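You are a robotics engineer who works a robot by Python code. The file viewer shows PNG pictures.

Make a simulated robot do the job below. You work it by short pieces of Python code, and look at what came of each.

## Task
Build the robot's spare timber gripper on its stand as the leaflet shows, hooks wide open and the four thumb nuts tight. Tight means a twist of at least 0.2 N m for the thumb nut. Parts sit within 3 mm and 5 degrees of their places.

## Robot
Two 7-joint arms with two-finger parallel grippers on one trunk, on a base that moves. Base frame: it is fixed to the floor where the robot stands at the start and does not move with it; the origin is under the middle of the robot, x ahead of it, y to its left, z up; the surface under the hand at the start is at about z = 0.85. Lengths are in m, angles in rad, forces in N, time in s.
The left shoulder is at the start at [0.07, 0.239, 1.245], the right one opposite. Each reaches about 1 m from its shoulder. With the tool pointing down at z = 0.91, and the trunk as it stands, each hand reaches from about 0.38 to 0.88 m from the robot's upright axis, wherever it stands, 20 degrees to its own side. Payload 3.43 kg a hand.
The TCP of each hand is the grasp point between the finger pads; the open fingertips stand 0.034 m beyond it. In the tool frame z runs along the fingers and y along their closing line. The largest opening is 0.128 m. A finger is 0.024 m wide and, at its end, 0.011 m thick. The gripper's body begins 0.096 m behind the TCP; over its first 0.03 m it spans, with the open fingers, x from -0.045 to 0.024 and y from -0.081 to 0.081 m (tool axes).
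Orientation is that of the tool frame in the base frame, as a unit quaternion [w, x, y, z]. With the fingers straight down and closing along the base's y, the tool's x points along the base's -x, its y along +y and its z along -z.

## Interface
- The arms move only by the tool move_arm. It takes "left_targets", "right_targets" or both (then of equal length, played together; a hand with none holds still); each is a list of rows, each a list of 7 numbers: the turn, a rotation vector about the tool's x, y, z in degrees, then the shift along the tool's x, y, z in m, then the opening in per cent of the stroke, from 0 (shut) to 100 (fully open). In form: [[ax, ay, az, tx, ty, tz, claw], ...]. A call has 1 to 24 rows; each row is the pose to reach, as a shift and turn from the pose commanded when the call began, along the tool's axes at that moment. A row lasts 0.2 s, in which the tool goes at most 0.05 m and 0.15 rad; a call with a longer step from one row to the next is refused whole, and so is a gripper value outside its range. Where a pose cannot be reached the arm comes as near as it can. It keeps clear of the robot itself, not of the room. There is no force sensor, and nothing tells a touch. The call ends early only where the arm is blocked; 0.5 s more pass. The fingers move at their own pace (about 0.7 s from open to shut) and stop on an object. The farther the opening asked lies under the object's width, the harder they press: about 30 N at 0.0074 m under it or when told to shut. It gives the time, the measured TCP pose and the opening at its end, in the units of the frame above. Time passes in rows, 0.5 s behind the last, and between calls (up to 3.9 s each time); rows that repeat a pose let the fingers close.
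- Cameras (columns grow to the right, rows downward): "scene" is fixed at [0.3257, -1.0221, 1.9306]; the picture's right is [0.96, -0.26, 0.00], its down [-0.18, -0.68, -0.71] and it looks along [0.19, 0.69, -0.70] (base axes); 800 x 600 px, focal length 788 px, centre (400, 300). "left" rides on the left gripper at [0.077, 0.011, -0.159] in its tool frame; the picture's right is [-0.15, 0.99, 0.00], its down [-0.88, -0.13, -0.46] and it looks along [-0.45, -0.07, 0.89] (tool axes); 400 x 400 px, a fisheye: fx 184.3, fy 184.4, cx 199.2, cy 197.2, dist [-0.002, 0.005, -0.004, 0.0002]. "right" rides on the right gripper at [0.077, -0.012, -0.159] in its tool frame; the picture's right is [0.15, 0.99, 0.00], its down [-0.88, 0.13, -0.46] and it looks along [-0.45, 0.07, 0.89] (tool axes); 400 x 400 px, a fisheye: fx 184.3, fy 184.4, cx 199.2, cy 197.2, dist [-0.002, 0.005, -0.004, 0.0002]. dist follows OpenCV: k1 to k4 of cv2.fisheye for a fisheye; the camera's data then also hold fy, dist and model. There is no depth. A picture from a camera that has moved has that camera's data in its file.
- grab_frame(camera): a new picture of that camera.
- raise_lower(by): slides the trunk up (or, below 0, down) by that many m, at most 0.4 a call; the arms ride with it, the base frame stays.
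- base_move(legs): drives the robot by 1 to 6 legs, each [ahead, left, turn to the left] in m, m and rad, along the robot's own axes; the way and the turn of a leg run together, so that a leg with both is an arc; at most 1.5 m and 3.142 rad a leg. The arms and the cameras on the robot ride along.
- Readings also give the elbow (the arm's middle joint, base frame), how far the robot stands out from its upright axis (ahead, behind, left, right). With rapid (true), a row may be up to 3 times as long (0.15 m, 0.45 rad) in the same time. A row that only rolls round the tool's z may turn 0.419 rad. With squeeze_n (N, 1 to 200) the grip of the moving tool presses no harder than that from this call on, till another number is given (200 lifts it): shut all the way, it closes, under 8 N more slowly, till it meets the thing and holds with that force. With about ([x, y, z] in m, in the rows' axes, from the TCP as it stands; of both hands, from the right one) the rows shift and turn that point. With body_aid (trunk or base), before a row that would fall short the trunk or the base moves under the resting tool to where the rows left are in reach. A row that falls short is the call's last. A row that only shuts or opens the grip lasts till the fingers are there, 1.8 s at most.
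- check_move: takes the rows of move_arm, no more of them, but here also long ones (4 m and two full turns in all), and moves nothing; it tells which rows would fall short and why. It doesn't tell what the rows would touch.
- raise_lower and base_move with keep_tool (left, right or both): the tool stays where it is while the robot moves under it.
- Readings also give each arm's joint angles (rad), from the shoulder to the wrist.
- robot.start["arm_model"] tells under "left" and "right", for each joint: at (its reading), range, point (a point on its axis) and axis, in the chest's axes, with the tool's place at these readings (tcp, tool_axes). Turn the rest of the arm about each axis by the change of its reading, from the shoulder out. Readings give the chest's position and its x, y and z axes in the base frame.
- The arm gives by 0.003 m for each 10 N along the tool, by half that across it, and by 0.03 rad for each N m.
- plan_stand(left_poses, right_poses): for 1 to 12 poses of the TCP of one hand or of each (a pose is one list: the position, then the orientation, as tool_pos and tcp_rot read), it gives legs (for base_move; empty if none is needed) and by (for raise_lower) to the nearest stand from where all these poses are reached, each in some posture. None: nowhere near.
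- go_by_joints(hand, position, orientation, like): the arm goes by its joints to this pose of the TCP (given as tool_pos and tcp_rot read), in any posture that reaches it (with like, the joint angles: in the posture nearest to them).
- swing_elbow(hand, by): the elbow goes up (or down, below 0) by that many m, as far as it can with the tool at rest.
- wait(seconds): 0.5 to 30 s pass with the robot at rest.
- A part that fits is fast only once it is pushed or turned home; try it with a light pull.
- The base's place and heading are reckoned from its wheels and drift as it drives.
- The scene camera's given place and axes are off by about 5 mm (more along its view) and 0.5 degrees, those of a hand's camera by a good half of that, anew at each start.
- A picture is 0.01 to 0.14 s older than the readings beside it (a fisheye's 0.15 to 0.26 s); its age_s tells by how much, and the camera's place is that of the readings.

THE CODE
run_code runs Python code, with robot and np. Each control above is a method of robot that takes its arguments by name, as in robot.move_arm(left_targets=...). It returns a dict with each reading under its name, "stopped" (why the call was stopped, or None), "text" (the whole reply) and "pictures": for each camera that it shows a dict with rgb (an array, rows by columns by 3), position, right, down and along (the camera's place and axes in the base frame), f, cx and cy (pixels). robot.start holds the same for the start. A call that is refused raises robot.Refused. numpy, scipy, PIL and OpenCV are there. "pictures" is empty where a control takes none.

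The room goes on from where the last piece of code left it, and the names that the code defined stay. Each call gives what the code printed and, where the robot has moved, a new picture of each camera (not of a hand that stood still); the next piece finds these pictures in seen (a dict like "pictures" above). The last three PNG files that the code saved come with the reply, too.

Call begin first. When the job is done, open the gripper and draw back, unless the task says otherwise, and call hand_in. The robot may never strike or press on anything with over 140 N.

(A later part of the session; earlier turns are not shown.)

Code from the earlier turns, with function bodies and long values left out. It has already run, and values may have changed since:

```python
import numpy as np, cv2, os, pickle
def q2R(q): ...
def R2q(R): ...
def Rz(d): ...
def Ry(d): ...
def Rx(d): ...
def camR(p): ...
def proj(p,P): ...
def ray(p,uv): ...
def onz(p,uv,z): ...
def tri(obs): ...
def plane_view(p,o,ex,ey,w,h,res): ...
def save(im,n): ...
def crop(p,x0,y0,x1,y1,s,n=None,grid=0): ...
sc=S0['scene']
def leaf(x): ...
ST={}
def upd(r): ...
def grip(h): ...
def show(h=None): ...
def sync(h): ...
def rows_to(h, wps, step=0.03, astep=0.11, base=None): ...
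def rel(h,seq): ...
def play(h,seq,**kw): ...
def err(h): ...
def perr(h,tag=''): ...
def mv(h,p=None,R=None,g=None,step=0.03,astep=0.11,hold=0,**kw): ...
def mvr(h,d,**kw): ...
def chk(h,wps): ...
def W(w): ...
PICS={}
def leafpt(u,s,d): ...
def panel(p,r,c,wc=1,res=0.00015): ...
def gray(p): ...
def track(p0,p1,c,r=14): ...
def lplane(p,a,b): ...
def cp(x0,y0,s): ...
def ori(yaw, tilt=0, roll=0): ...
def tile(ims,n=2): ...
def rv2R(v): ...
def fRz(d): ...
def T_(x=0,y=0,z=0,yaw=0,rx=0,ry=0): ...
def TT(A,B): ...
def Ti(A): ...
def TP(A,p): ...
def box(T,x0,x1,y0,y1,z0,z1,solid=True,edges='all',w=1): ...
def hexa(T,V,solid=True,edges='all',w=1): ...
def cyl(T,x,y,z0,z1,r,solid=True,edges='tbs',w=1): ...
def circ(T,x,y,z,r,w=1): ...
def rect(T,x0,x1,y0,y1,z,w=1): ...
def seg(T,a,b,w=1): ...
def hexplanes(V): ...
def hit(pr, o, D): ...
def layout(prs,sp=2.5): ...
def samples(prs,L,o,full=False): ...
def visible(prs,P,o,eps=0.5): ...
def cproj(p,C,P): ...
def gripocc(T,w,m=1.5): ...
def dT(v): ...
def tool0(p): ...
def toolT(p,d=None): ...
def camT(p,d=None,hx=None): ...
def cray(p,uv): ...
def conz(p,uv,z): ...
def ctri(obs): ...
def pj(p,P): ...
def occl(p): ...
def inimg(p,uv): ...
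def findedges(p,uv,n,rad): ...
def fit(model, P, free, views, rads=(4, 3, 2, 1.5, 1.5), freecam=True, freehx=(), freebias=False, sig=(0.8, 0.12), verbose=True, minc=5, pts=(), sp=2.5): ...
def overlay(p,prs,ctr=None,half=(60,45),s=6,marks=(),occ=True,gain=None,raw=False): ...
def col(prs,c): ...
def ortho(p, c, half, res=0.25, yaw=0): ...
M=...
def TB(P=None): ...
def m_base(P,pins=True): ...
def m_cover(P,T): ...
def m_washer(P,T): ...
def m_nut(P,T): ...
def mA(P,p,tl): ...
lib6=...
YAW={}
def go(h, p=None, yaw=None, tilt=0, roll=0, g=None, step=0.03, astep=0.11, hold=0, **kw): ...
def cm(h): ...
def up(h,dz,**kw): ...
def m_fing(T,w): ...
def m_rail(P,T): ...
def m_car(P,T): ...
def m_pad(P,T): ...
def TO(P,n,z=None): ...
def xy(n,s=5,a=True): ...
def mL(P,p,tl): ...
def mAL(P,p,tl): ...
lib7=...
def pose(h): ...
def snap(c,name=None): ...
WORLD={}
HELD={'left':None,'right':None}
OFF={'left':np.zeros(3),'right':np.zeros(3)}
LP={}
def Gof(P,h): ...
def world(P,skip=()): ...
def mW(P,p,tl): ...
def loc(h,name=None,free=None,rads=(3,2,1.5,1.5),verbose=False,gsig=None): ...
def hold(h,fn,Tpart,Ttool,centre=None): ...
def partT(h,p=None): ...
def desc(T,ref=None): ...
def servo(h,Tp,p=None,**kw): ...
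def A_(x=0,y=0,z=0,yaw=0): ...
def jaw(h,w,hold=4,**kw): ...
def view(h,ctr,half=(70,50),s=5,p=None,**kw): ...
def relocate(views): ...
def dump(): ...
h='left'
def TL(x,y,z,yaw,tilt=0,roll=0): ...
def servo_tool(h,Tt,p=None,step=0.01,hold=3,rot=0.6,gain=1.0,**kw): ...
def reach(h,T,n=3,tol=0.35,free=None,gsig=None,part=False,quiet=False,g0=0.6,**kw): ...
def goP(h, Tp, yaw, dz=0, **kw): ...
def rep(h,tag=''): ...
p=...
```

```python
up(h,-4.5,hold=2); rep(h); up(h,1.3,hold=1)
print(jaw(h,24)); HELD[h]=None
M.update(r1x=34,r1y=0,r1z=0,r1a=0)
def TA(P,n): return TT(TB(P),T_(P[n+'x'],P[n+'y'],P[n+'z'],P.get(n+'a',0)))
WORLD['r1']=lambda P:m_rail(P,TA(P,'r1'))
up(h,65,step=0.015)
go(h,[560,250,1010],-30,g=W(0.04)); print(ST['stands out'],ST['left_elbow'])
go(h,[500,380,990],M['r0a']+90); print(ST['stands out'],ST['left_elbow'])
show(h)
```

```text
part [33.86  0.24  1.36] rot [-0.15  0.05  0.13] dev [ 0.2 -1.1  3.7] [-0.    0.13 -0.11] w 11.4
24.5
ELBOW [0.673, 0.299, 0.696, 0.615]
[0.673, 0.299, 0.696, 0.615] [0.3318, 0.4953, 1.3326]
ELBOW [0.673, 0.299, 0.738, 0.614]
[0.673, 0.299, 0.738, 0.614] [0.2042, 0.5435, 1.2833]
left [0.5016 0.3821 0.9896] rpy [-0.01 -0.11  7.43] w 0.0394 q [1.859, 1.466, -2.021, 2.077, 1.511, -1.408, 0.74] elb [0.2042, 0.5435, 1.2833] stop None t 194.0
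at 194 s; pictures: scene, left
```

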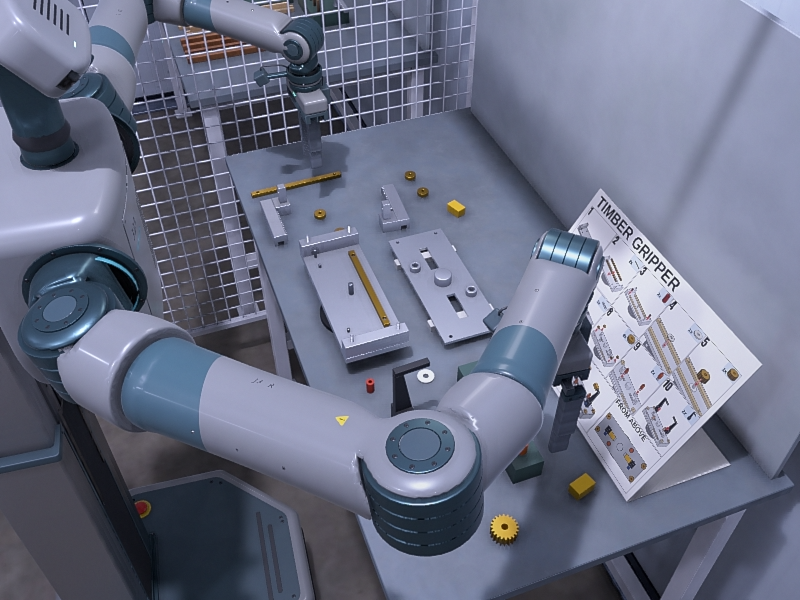

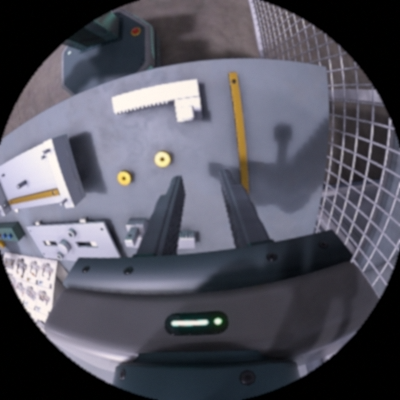

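```python
lib6=lib6.replace("if ST['stands out'][2]>0.665:","if ST['stands out'][2]+ST['robot x, y, heading'][1]>0.65:"); open('lib6.py','w').write(lib6)
_y=dict(YAW); exec(lib6); YAW.update(_y); exec(lib7[lib7.index('def dump'):])
M['tz']=849.5
go(h,[M['r0x'],M['r0y'],970]); print(ST['stands out'],ST['left_elbow'])
go(h,[M['r0x'],M['r0y'],915],hold=3,step=0.02); print(ST['stands out'],ST['left_elbow'])
p=loc(h,free=xy('r0',1)); print(p['dev'],p['adev'])
reach(h,TL(M['r0x'],M['r0y'],890,M['r0a']+90),1)
reach(h,TL(M['r0x'],M['r0y'],885.5,M['r0a']+90),2)
print(jaw(h,0,6)); p=loc(h,free=xy('r0',1)); print(toolT(p)[0],p['dev'])
hold(h,m_rail,TO(M,'r0'),toolT(p),centre=[0,0,4]); del WORLD['r0']; print(HELD[h]['G'])
up(h,40,step=0.01,hold=2); p=loc(h,gsig=(.5,.3,0,0,0,.3))
save(view(h,(200,145),(70,110),4,raw=True),'a.png')
```

```text
[0.673, 0.299, 0.74, 0.614] [0.1443, 0.552, 1.268]
[0.673, 0.299, 0.738, 0.615] [0.1583, 0.5487, 1.2629]
r0x=466.76(0.23) r0y=442.74(0.17) r0a=-82.53(0.08) | [(924, 0.2)]
[-1.1854 -0.2167  1.2208] [-0.0137 -0.0912  0.061 ]
 err [ 0.3   1.76 -1.46] [-0.11 -0.01  0.02] dev [-0.3  1.   0. ] [-0.03  0.   -0.11]
 err [ 0.09  0.39 -0.5 ] [-0.05 -0.17  0.02] dev [-0.3  0.7  0.1] [-0.01 -0.16 -0.1 ]
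 err [-0.67 -0.56  0.14] [-0.09 -0.08 -0.03] dev [-1.   0.1  0.3] [-0.07 -0.14 -0.14]
11.5
r0x=467.00(0.24) r0y=442.15(0.19) r0a=-82.44(0.11) | [(609, 0.2)]
[466.7117 442.1998 885.5634] [-0.3735  0.1339  0.2286]
(array([-0.2196,  0.0055, 36.0639]), array([[-0.0008, -1.    , -0.0018],
       [-1.    ,  0.0008, -0.0014],
       [ 0.0014,  0.0018, -1.    ]]))
gl0=0.10(0.23) gl1=-0.01(0.10) gl5=-0.20(0.09) | [(922, 0.24)]
at 203 s; pictures: scene, left, a.png
```

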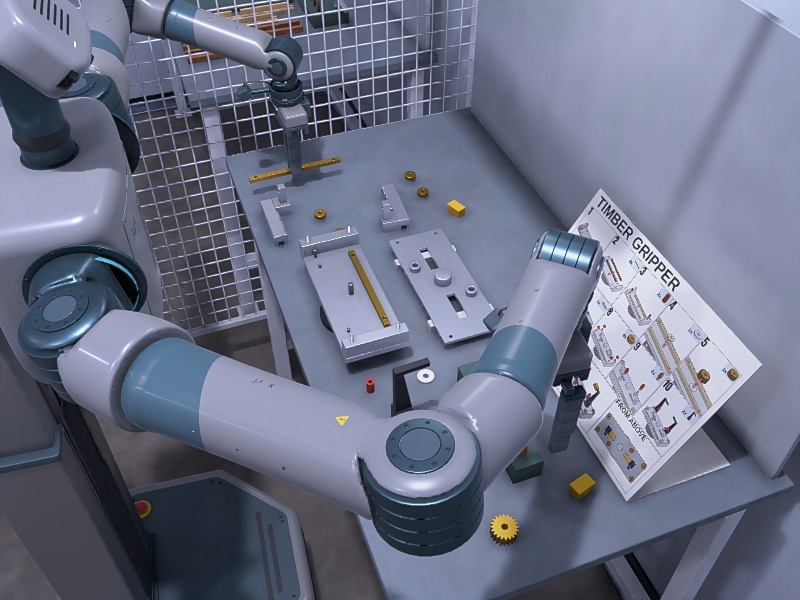

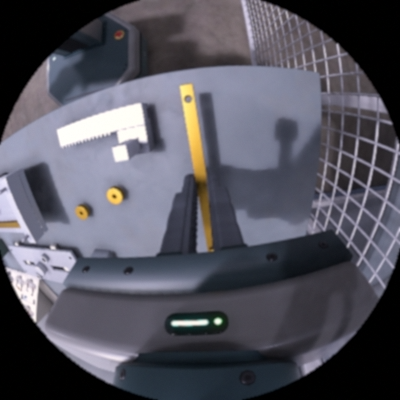

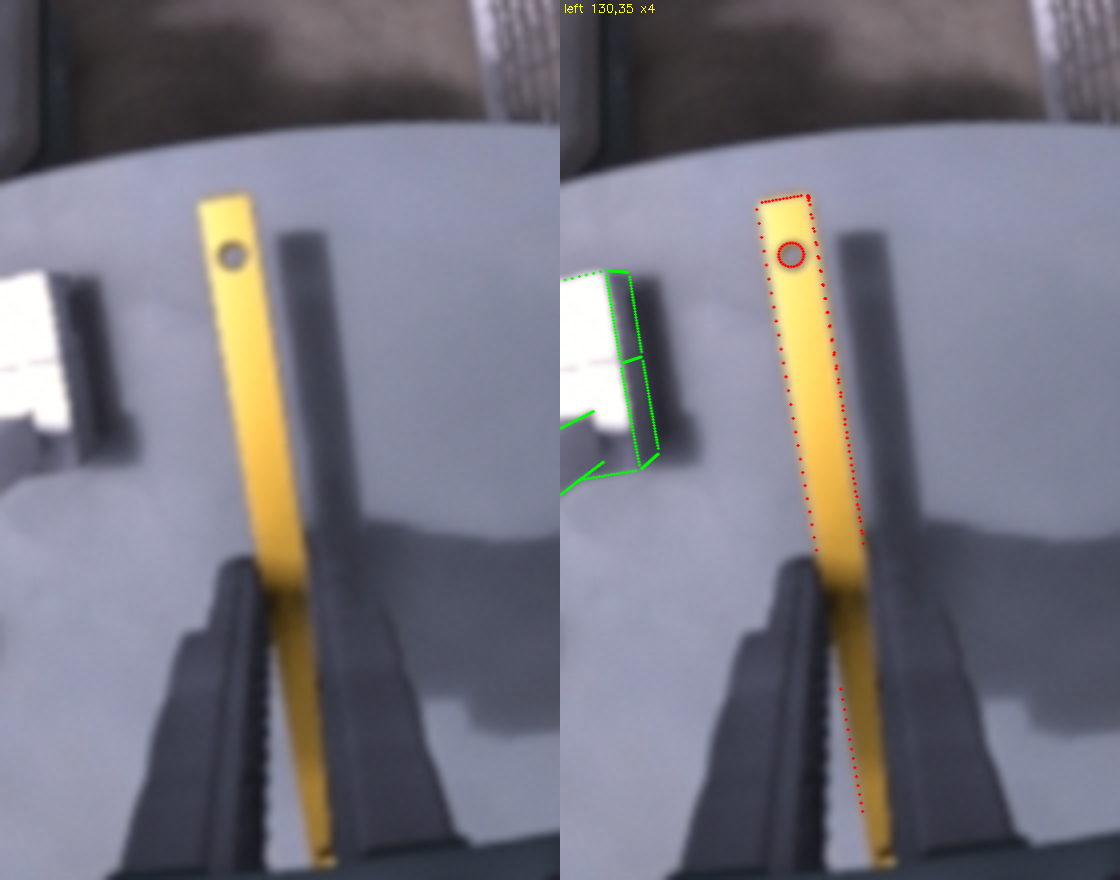

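```python
go(h,[480,420,1005]); go(h,[520,200,1005],-50); goP(h,A_(-34,0,0,180),-84.5,dz=68); goP(h,A_(-34,0,0,180),-84.5,dz=25,step=0.015,hold=3)
rep(h)
reach(h,A_(-34,0,9,180),3,part=True)
save(view(h,(200,145),(70,110),4,raw=True),'a.png')
def press(h,n,dz=2,stop=None,tag=''):
    d0=LP[h]['dev'][2]
    for i in range(n):
        up(h,-dz,hold=2); p=rep(h,tag)
        if stop and p['dev'][2]-d0>stop: break
servo(h,A_(-34,0,6,180)); rep(h); press(h,5,stop=4)
save(view(h,(200,145),(70,110),4,raw=True),'b.png')
```

```text
part [-33.02  -1.61  28.54] rot [  -0.02    0.27 -179.68] dev [ 1.2 -1.6  3.5] [0.06 0.1  0.1 ] w 11.5
 err [-0.4  -0.54  0.6 ] [ 0.38 -0.08  0.25] dev [ 0.1 -1.5  2.8] [ 0.42 -0.07  0.23]
 err [ 0.12 -0.28 -0.91] [-0.14  0.02 -0.1 ] dev [ 0.3 -1.6  1.8] [ 0.05 -0.   -0.03]
 err [-0.01 -0.18 -0.78] [-0.09 -0.03 -0.01] dev [ 0.3 -1.6  1.1] [ 0.04 -0.04  0.03]
 part [-34.19   0.33   7.11] rot [  -0.05   -0.44 -179.93] dev [ 0.  -1.2  2.3] [-0.21 -0.03  0.1 ] w 11.5
 part [-33.96  -0.22   4.66] rot [  0.21   0.19 179.88] dev [ 0.4 -1.8  1.8] [-0.05  0.09 -0.09] w 11.5
 part [-34.08   0.39   3.73] rot [  0.11   0.36 179.94] dev [ 0.2 -1.1  2.9] [-0.16  0.02 -0.03] w 11.5
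 part [-34.12   0.36   2.55] rot [  0.18  -0.47 179.91] dev [ 0.2 -1.5  3.7] [ 0.36  0.11 -0.06] w 11.5
 part [-34.13   0.34   2.53] rot [  0.19  -0.44 179.9 ] dev [ 0.2 -1.5  5.7] [ 0.35  0.12 -0.07] w 11.5
 part [-34.13   0.35   2.51] rot [  0.15  -0.42 179.89] dev [ 0.2 -1.5  7.7] [ 0.33  0.09 -0.08] w 11.5
at 218 s; pictures: scene, left, a.png, b.png
```

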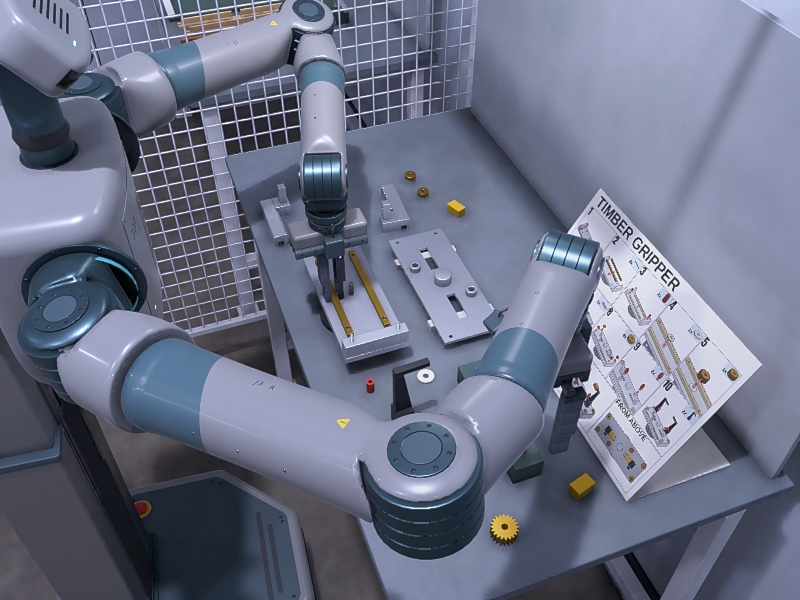

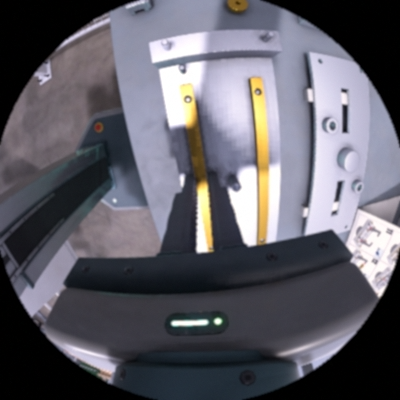

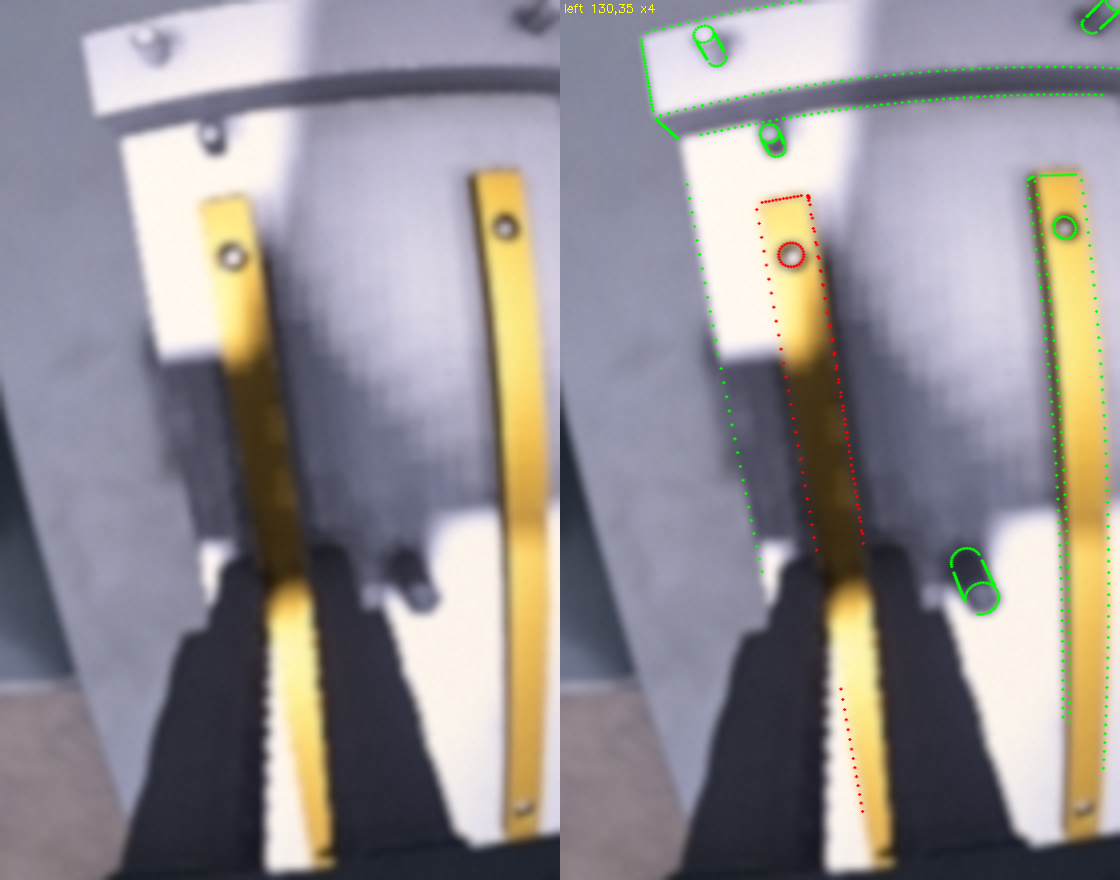

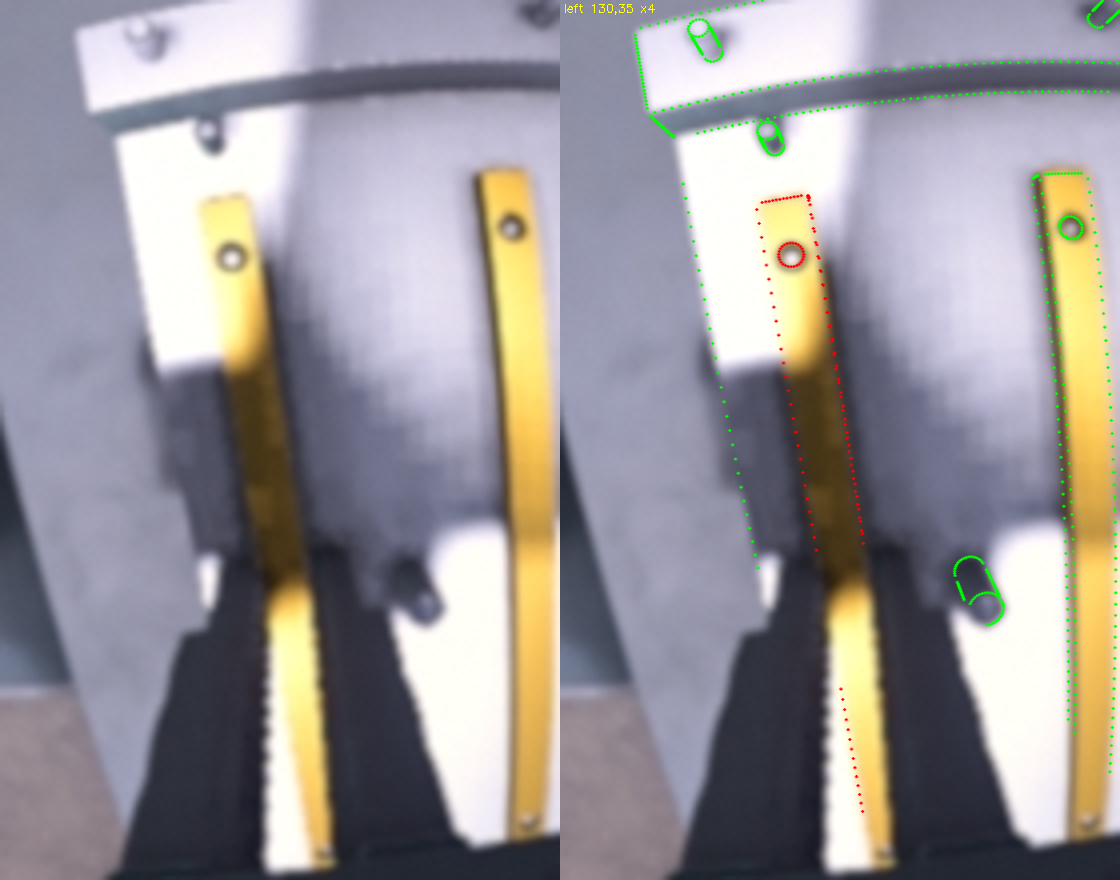

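```python
up(h,5,hold=1); print(jaw(h,24)); HELD[h]=None
M.update(r0x=-34,r0y=0,r0z=0,r0a=0); WORLD['r0']=lambda P:m_rail(P,TA(P,'r0'))
up(h,70,step=0.015); go(h,[620,330,1060],0,g=100); show(h)
h='right'
go(h,[620,-200,1080],0); 
vs=[(TP(TB(),[60,-10,95]),5.5,45),(TP(TB(),[40,0,100]),5.5,25)]
print(chk(h,[(P/1000,ori(y,t)) for P,y,t in vs]))
print(chk(h,[(np.array([.55,0,1.03]),ori(-85)),(np.array([.55,0,1.03]),ori(-170)),(TP(TB(),[-50,0,95])/1000,ori(-174.5,40))]))
```

```text
24.299999999999997
left [0.6218 0.3305 1.0607] rpy [-0.23 -0.23  0.2 ] w 0.1279 q [1.782, 1.171, -1.796, 1.808, 1.644, -1.515, 0.63] elb [0.3185, 0.505, 1.313] stop None t 224.3
every row is in reach
every row is in reach
at 226 s; pictures: scene, right, left
```

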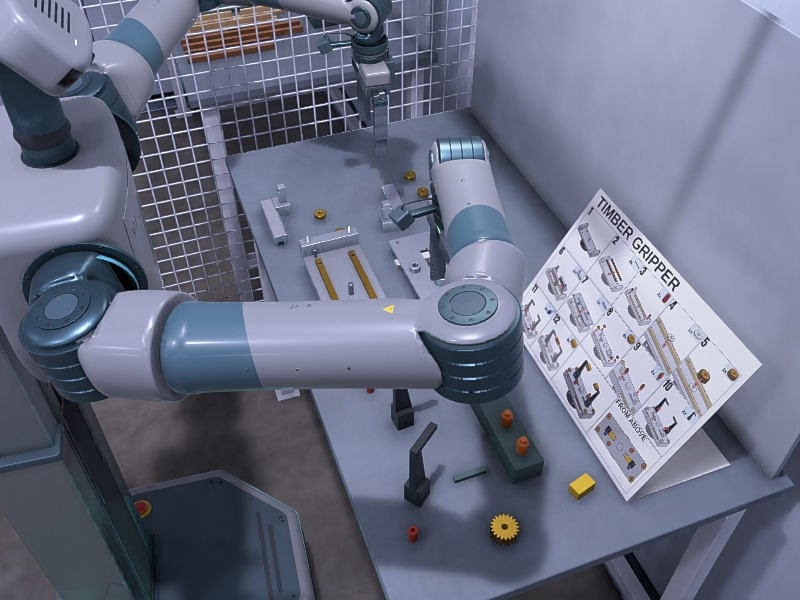

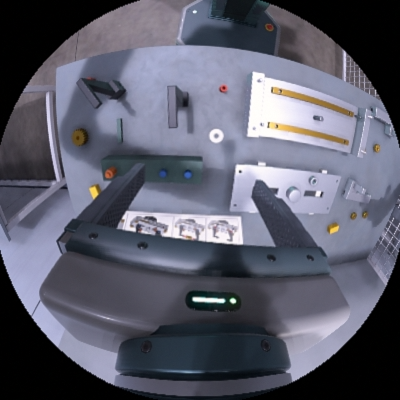

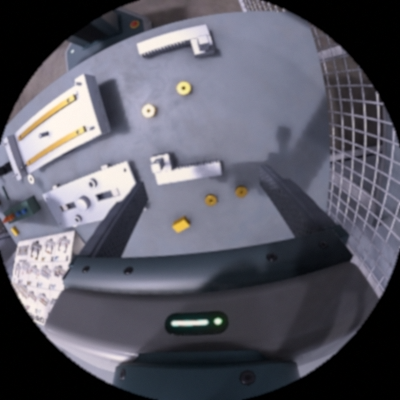

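```python
go(h,[590,-20,1050],5.5,20)
vs=[]
for i,(P,y,t) in enumerate([([70,0,85],5.5,45),([60,0,72],5.5,62),([20,0,72],5.5,62)]):
    ok=go(h,TP(TB(),P),y,t,hold=4); show(h)
    if not ok: break
    vs.append(loc(h,'E%d'%i))
save(tile([overlay(p,None,(200,105),(170,75),4) for p in vs[1:]],1),'a.png')
save(tile([view(h,(200,105),(170,75),4,p=p) for p in vs[1:]],1),'b.png')
```

```text
right [0.5719 0.0245 0.9898] rpy [ -0.28 -45.06   5.42] w 0.128 q [1.667, -0.162, -1.995, 2.012, -2.344, 1.59, -0.911] elb [0.5449, -0.254, 1.304] stop None t 231.1
right [0.5611 0.023  0.9741] rpy [  0.08 -61.97   5.41] w 0.128 q [1.611, -0.288, -2.178, 2.037, -2.592, 1.819, -0.707] elb [0.5339, -0.2121, 1.2734] stop None t 233.3
right [0.5219 0.0213 0.9736] rpy [  0.08 -61.97   5.41] w 0.128 q [1.585, -0.333, -2.173, 2.103, -2.564, 1.923, -0.649] elb [0.5243, -0.1905, 1.2616] stop None t 234.5
at 235 s; pictures: scene, right, a.png, b.png
```

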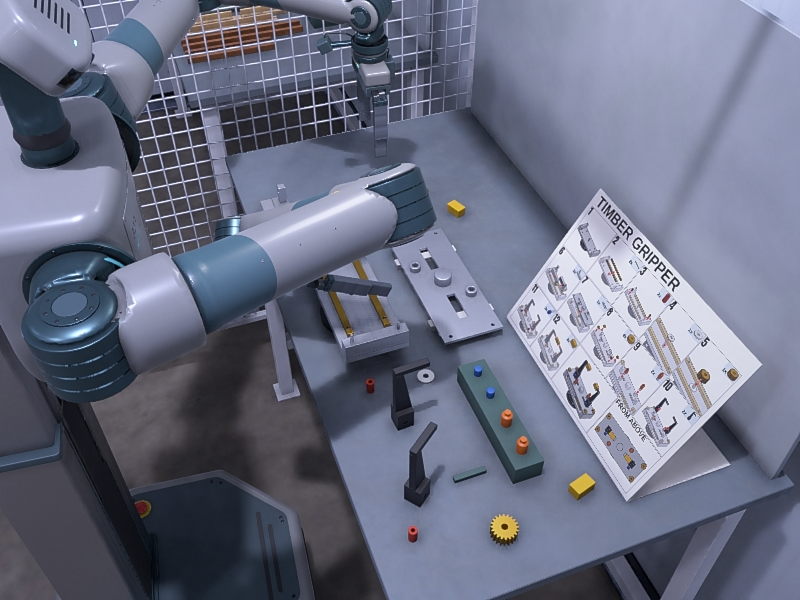

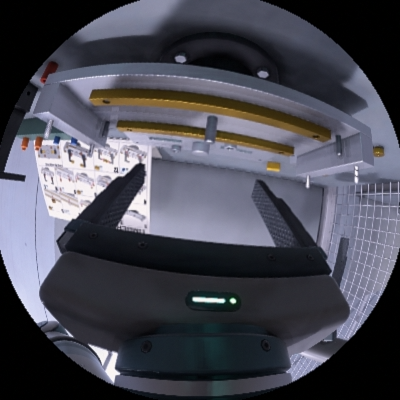

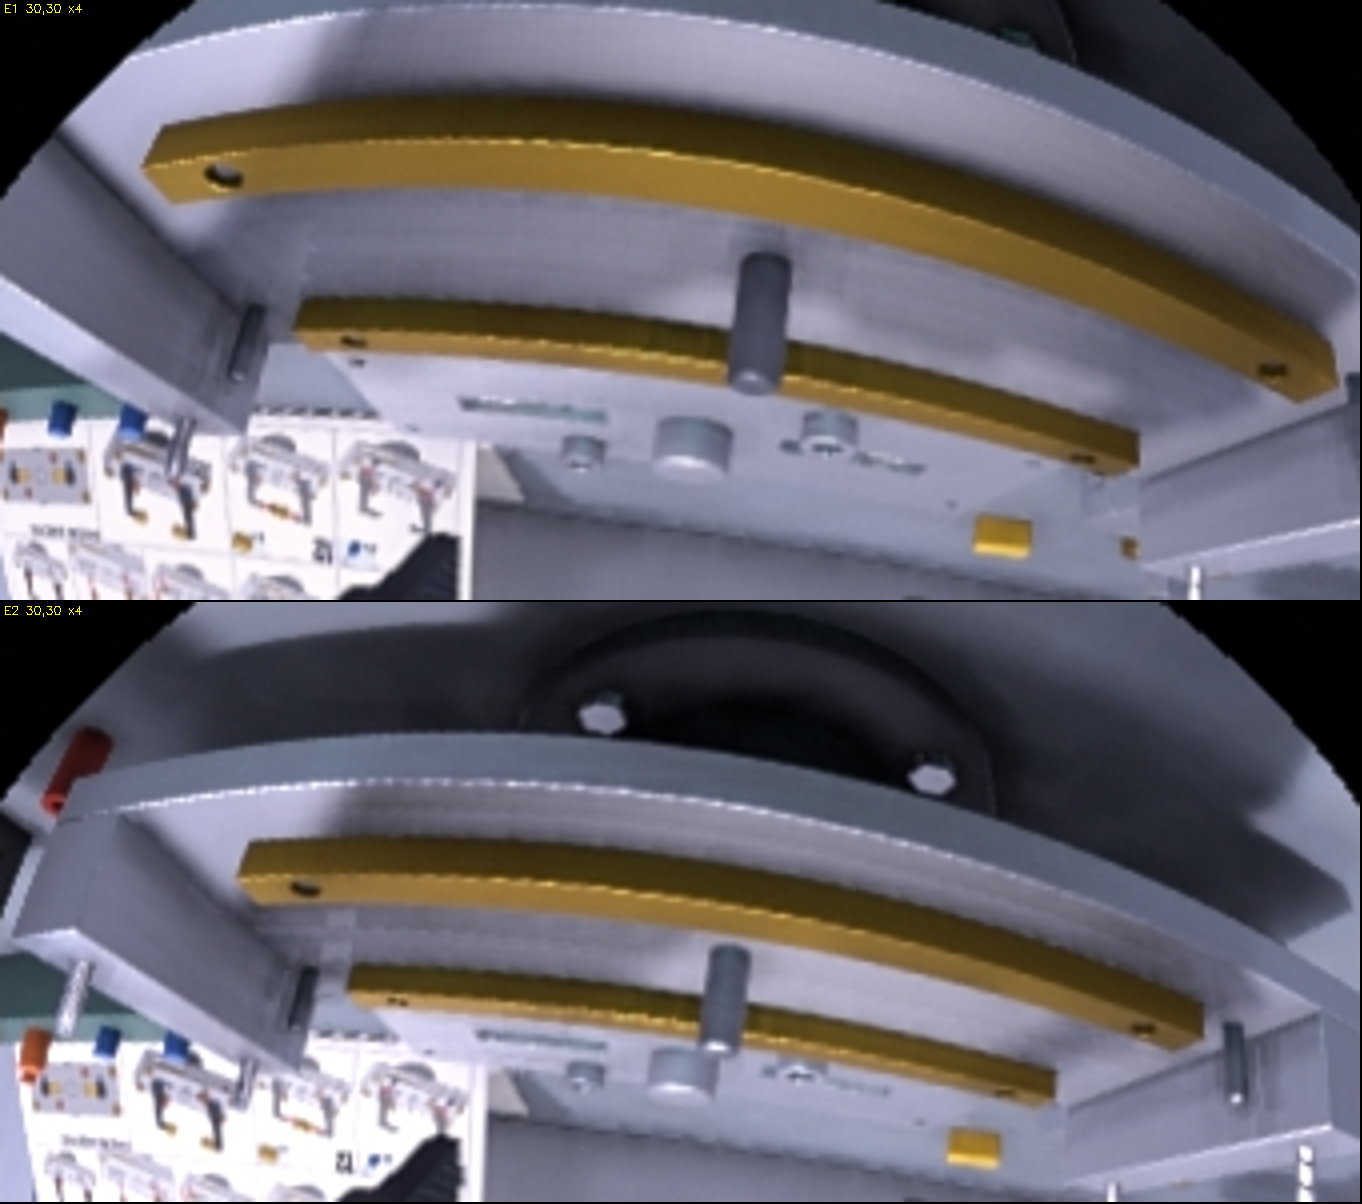

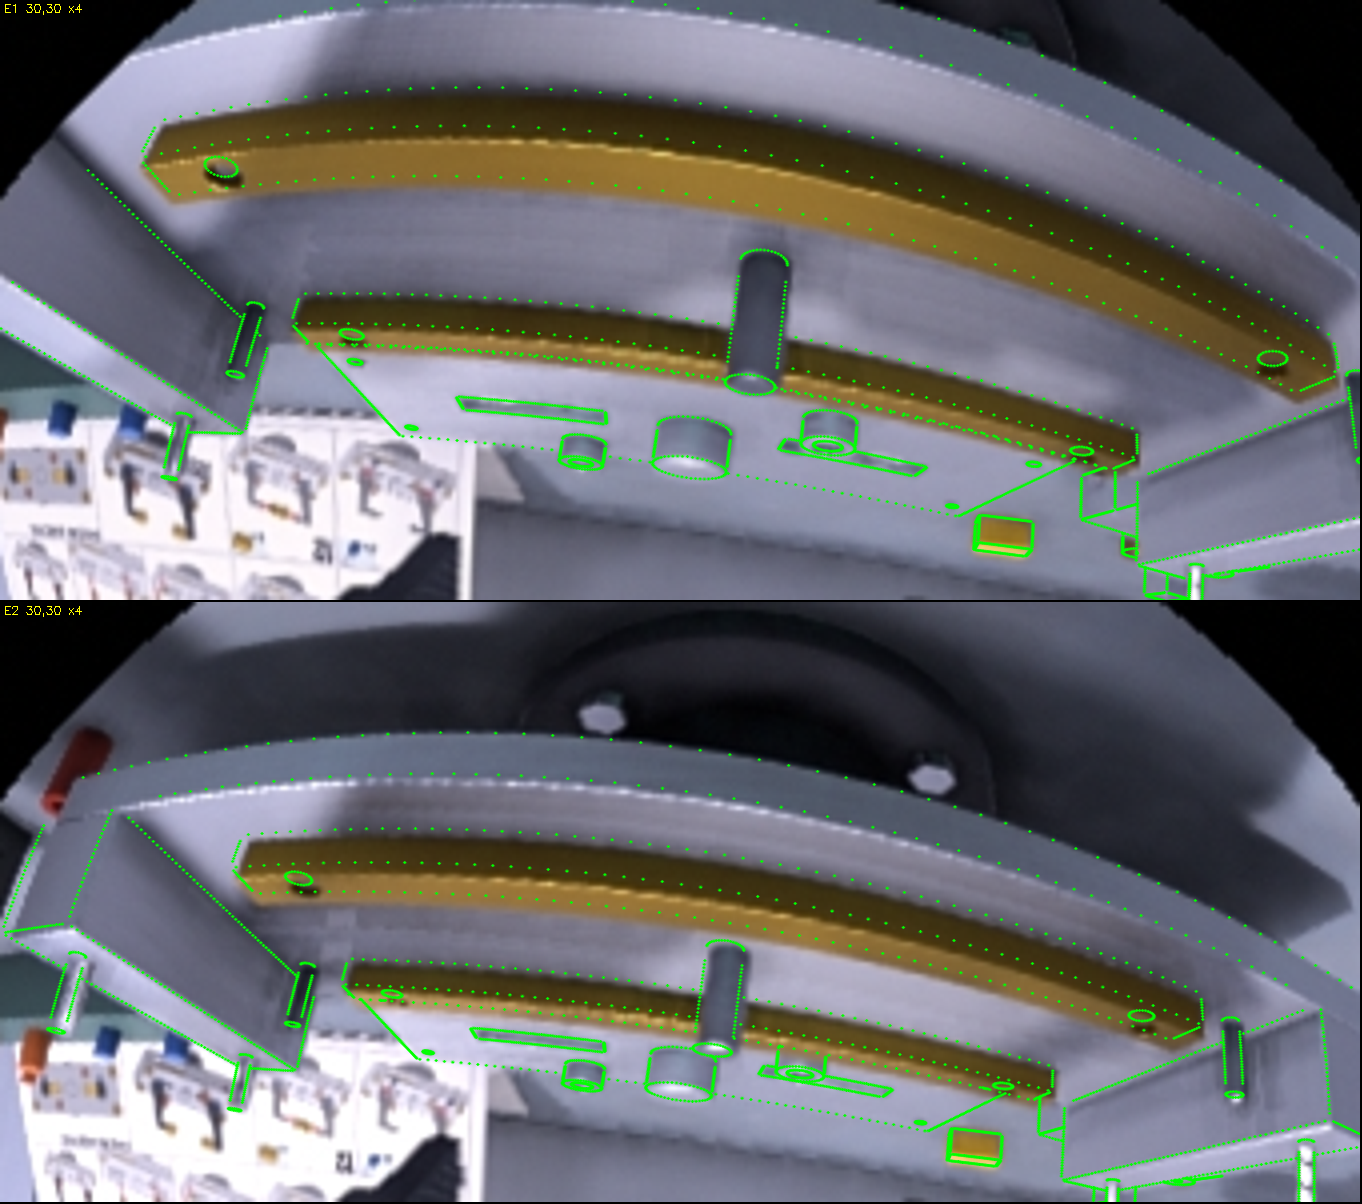

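```python
P=dict(M); P.update(r0z=1.5,r1z=1.2,rx0=0,rx1=0,bz=901)
Vold=[PICS[k] for k in 'Rs4 Rs5 Rs7 C1 C2 C3 C4 C6 C7 C8 CL1 CL3 CL5'.split()]
def mE(P,p,tl):
    o=mA(P,p,tl)
    if p['name'][0]=='E':
        for n in('r0','r1'): o+=m_rail(P,TT(TA(P,n),T_(rx=P['rx'+n[1]])))
    return o
fr={k:2 for k in 'bx by bz byaw bh bt ah uh sh ar ur sr r0x r0z r1x r1z rx0 rx1 rh rw cz tz'.split()}
fit(mE,P,fr,Vold+vs,rads=(3,2,2,1.5,1.5),freehx=['right','left'],sp=3)
for p in vs: print(np.round(p['d'],2))
p=vs[2]; p1=vs[1]
save(tile([overlay(q,mE(P,q,0),TP(TB(),c),(40,28),10,raw=True) for q,c in ((p,[-34,105,5]),(p1,[-34,-95,5]))],1),'a.png')
```

```text
bx=502.37(0.05) by=19.40(0.06) bz=901.57(0.53) byaw=5.51(0.02) bh=26.80(0.06) bt=11.28(0.10) ah=25.49(0.14) uh=18.65(0.13) sh=16.92(0.11) ar=4.49(0.05) ur=2.36(0.06) sr=1.78(0.05) r0x=-33.97(0.10) r0z=0.65(0.10) r1x=33.57(0.16) r1z=0.44(0.12) rx0=0.13(0.04) rx1=-0.04(0.04) rh=8.80(0.06) rw=6.01(0.04) cz=871.43(0.53) tz=850.66(0.54) | [(1185, 0.24), (1218, 0.23), (1461, 0.23), (1356, 0.22), (768, 0.25), (887, 0.22), (1056, 0.23), (1327, 0.24), (1272, 0.2), (1473, 0.2), (1371, 0.33), (935, 0.25), (1349, 0.2), (1611, 0.22), (1325, 0.24), (1493, 0.25)]
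HX right [-0.53 -0.39 -3.41 -0.37  0.07 -0.06] [0.27 0.44 0.41 0.04 0.04 0.04]
HX left [-1.75 -2.56  6.13 -0.11 -0.28  0.03] [0.54 0.63 0.62 0.08 0.08 0.07]
[-0.63  0.73 -0.01  0.07 -0.11  0.06]
[ 0.96 -0.68 -0.68  0.07  0.02  0.11]
[ 0.48 -1.31 -0.74 -0.07  0.04  0.05]
at 235 s; pictures: a.png
```

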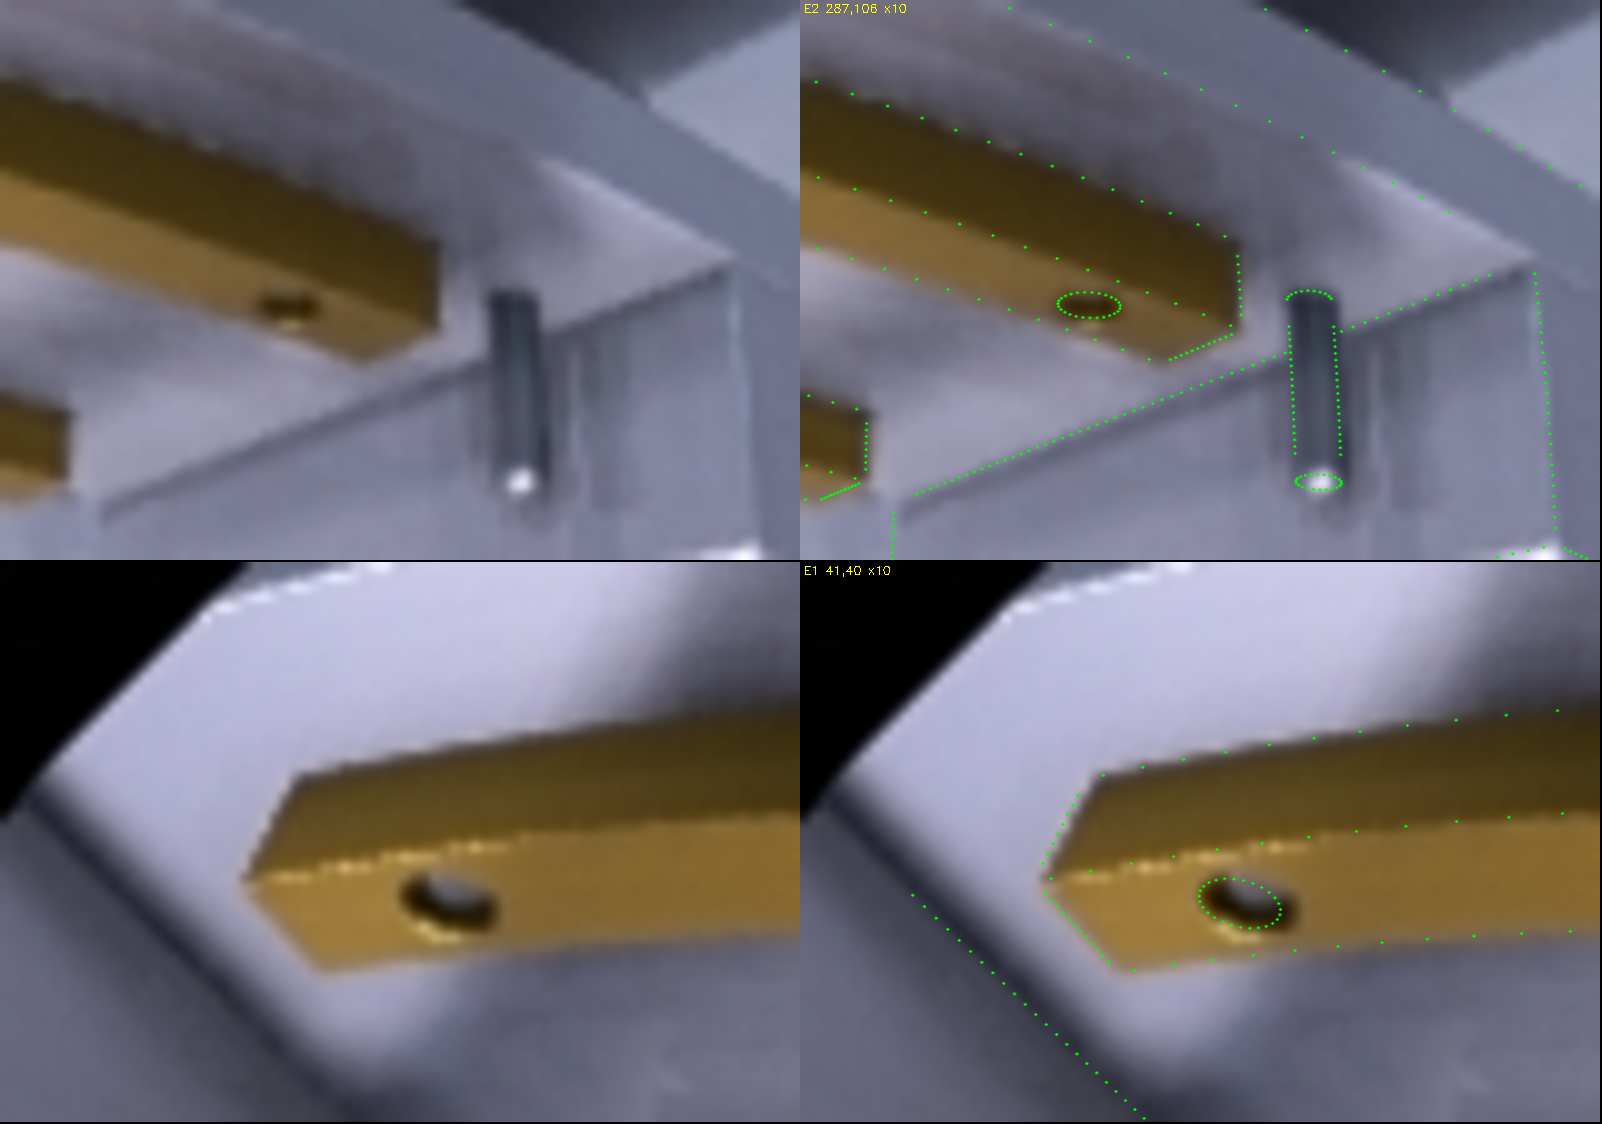

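```python
for k in fr:
    if k in M: M[k]=P[k]
M.update(r0z=0.5,r1z=0.5,r0x=-34,r1x=34,tz=850.3); dump()
go(h,[590,-20,1060],5.5,20); go(h,[600,-180,1060],0)
vs=[]
for i,(Q,y,t) in enumerate([([600,-300,1040],-85,0),([620,-420,1030],-85,15),([640,-380,1030],-175,20),([660,-260,1020],-150,15),([690,-330,1000],-40,0),([700,-420,1000],0,20),([600,-400,1040],30,15)]):
    ok=go(h,Q,y,t,hold=4)
    if not ok: break
    vs.append(snap(h,'F%d'%i))
show(h)
save(tile([crop(p,50,20,350,240,2) for p in vs],3),'a.png')
```

```text
right [ 0.5998 -0.3989  1.0395] rpy [ -0.01 -15.22  29.78] w 0.128 q [1.785, 1.049, -1.859, 2.182, -1.702, 1.21, -2.506] elb [0.3652, -0.7127, 1.3173] stop None t 260.4
at 260 s; pictures: scene, right, a.png
```

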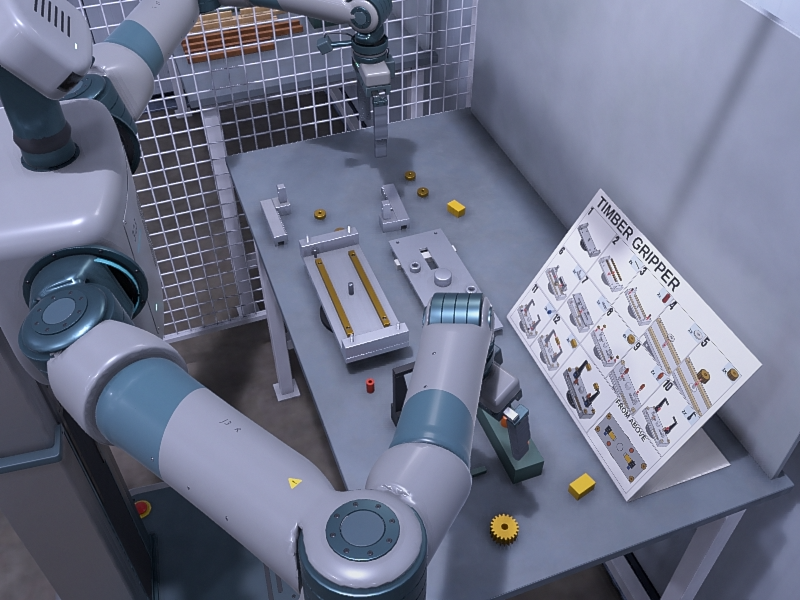

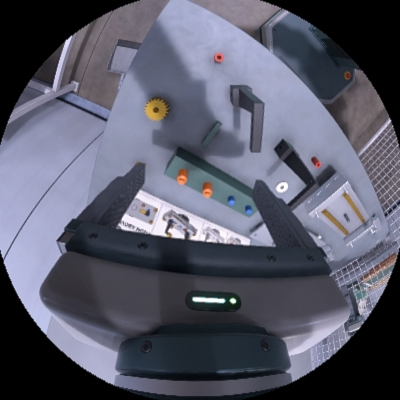

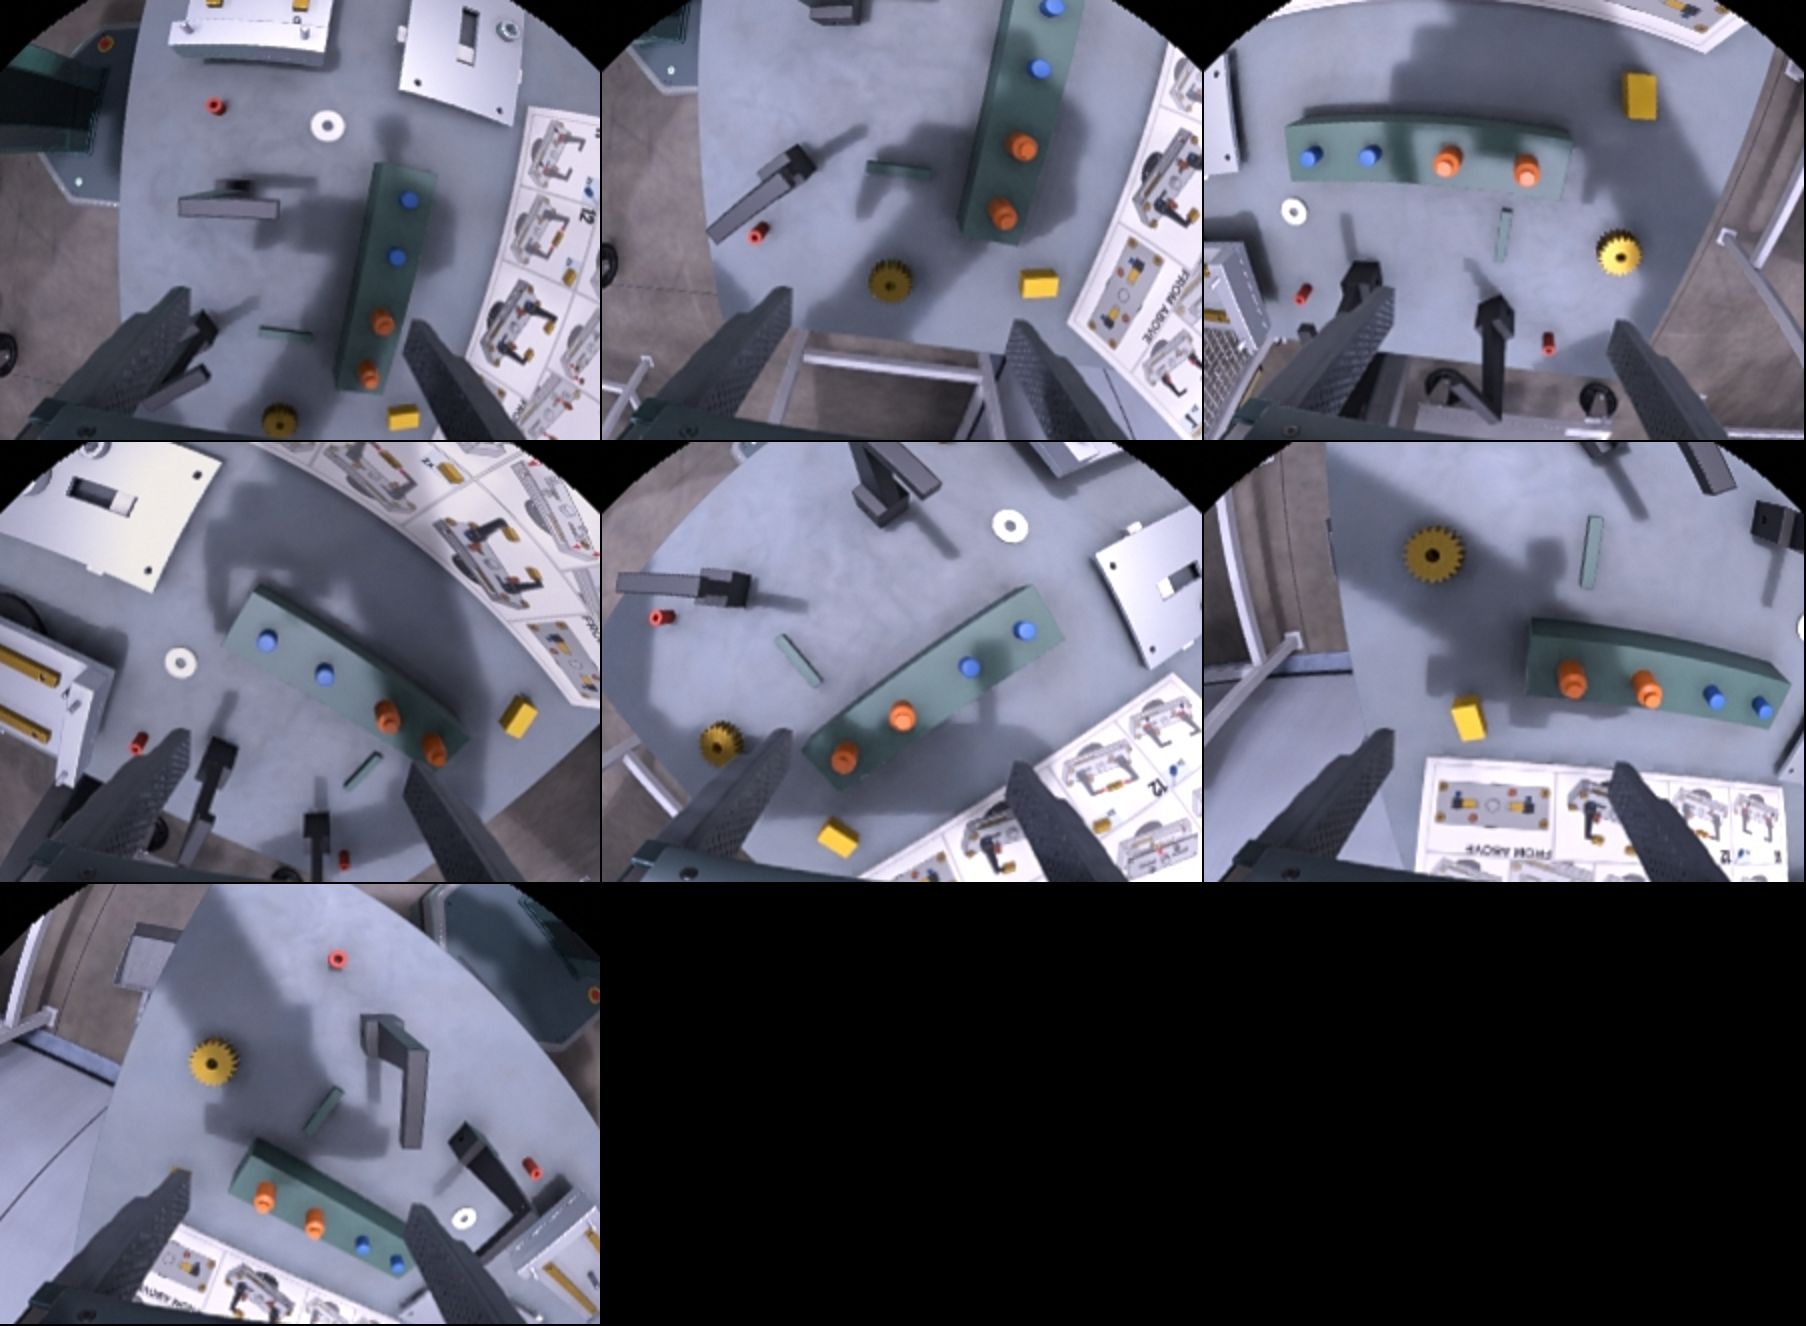

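```python
def big(k,x0,y0,w,hh,s,g=0.6):
    p=PICS[k]; a=crop((255*(p['rgb']/255.)**g).astype(np.uint8),x0,y0,x0+w,y0+hh,s); cv2.putText(a,'%s %d,%d x%d'%(k,x0,y0,s),(3,12),0,0.4,(255,255,0),1); return a
save(tile([big('Rs1',280,50,100,80,8),big('Rs3',160,105,100,80,8),big('F6',215,75,100,90,8),big('Rs0',255,120,100,90,8)]),'a.png')
save(tile([big('S1',380,350,70,160,6) if False else crop((255*(sc['rgb']/255.)**0.6).astype(np.uint8),380,350,450,510,6),big('Rs5',10,100,100,90,8)]),'b.png')
```

```text
at 260 s; pictures: a.png, b.png
```

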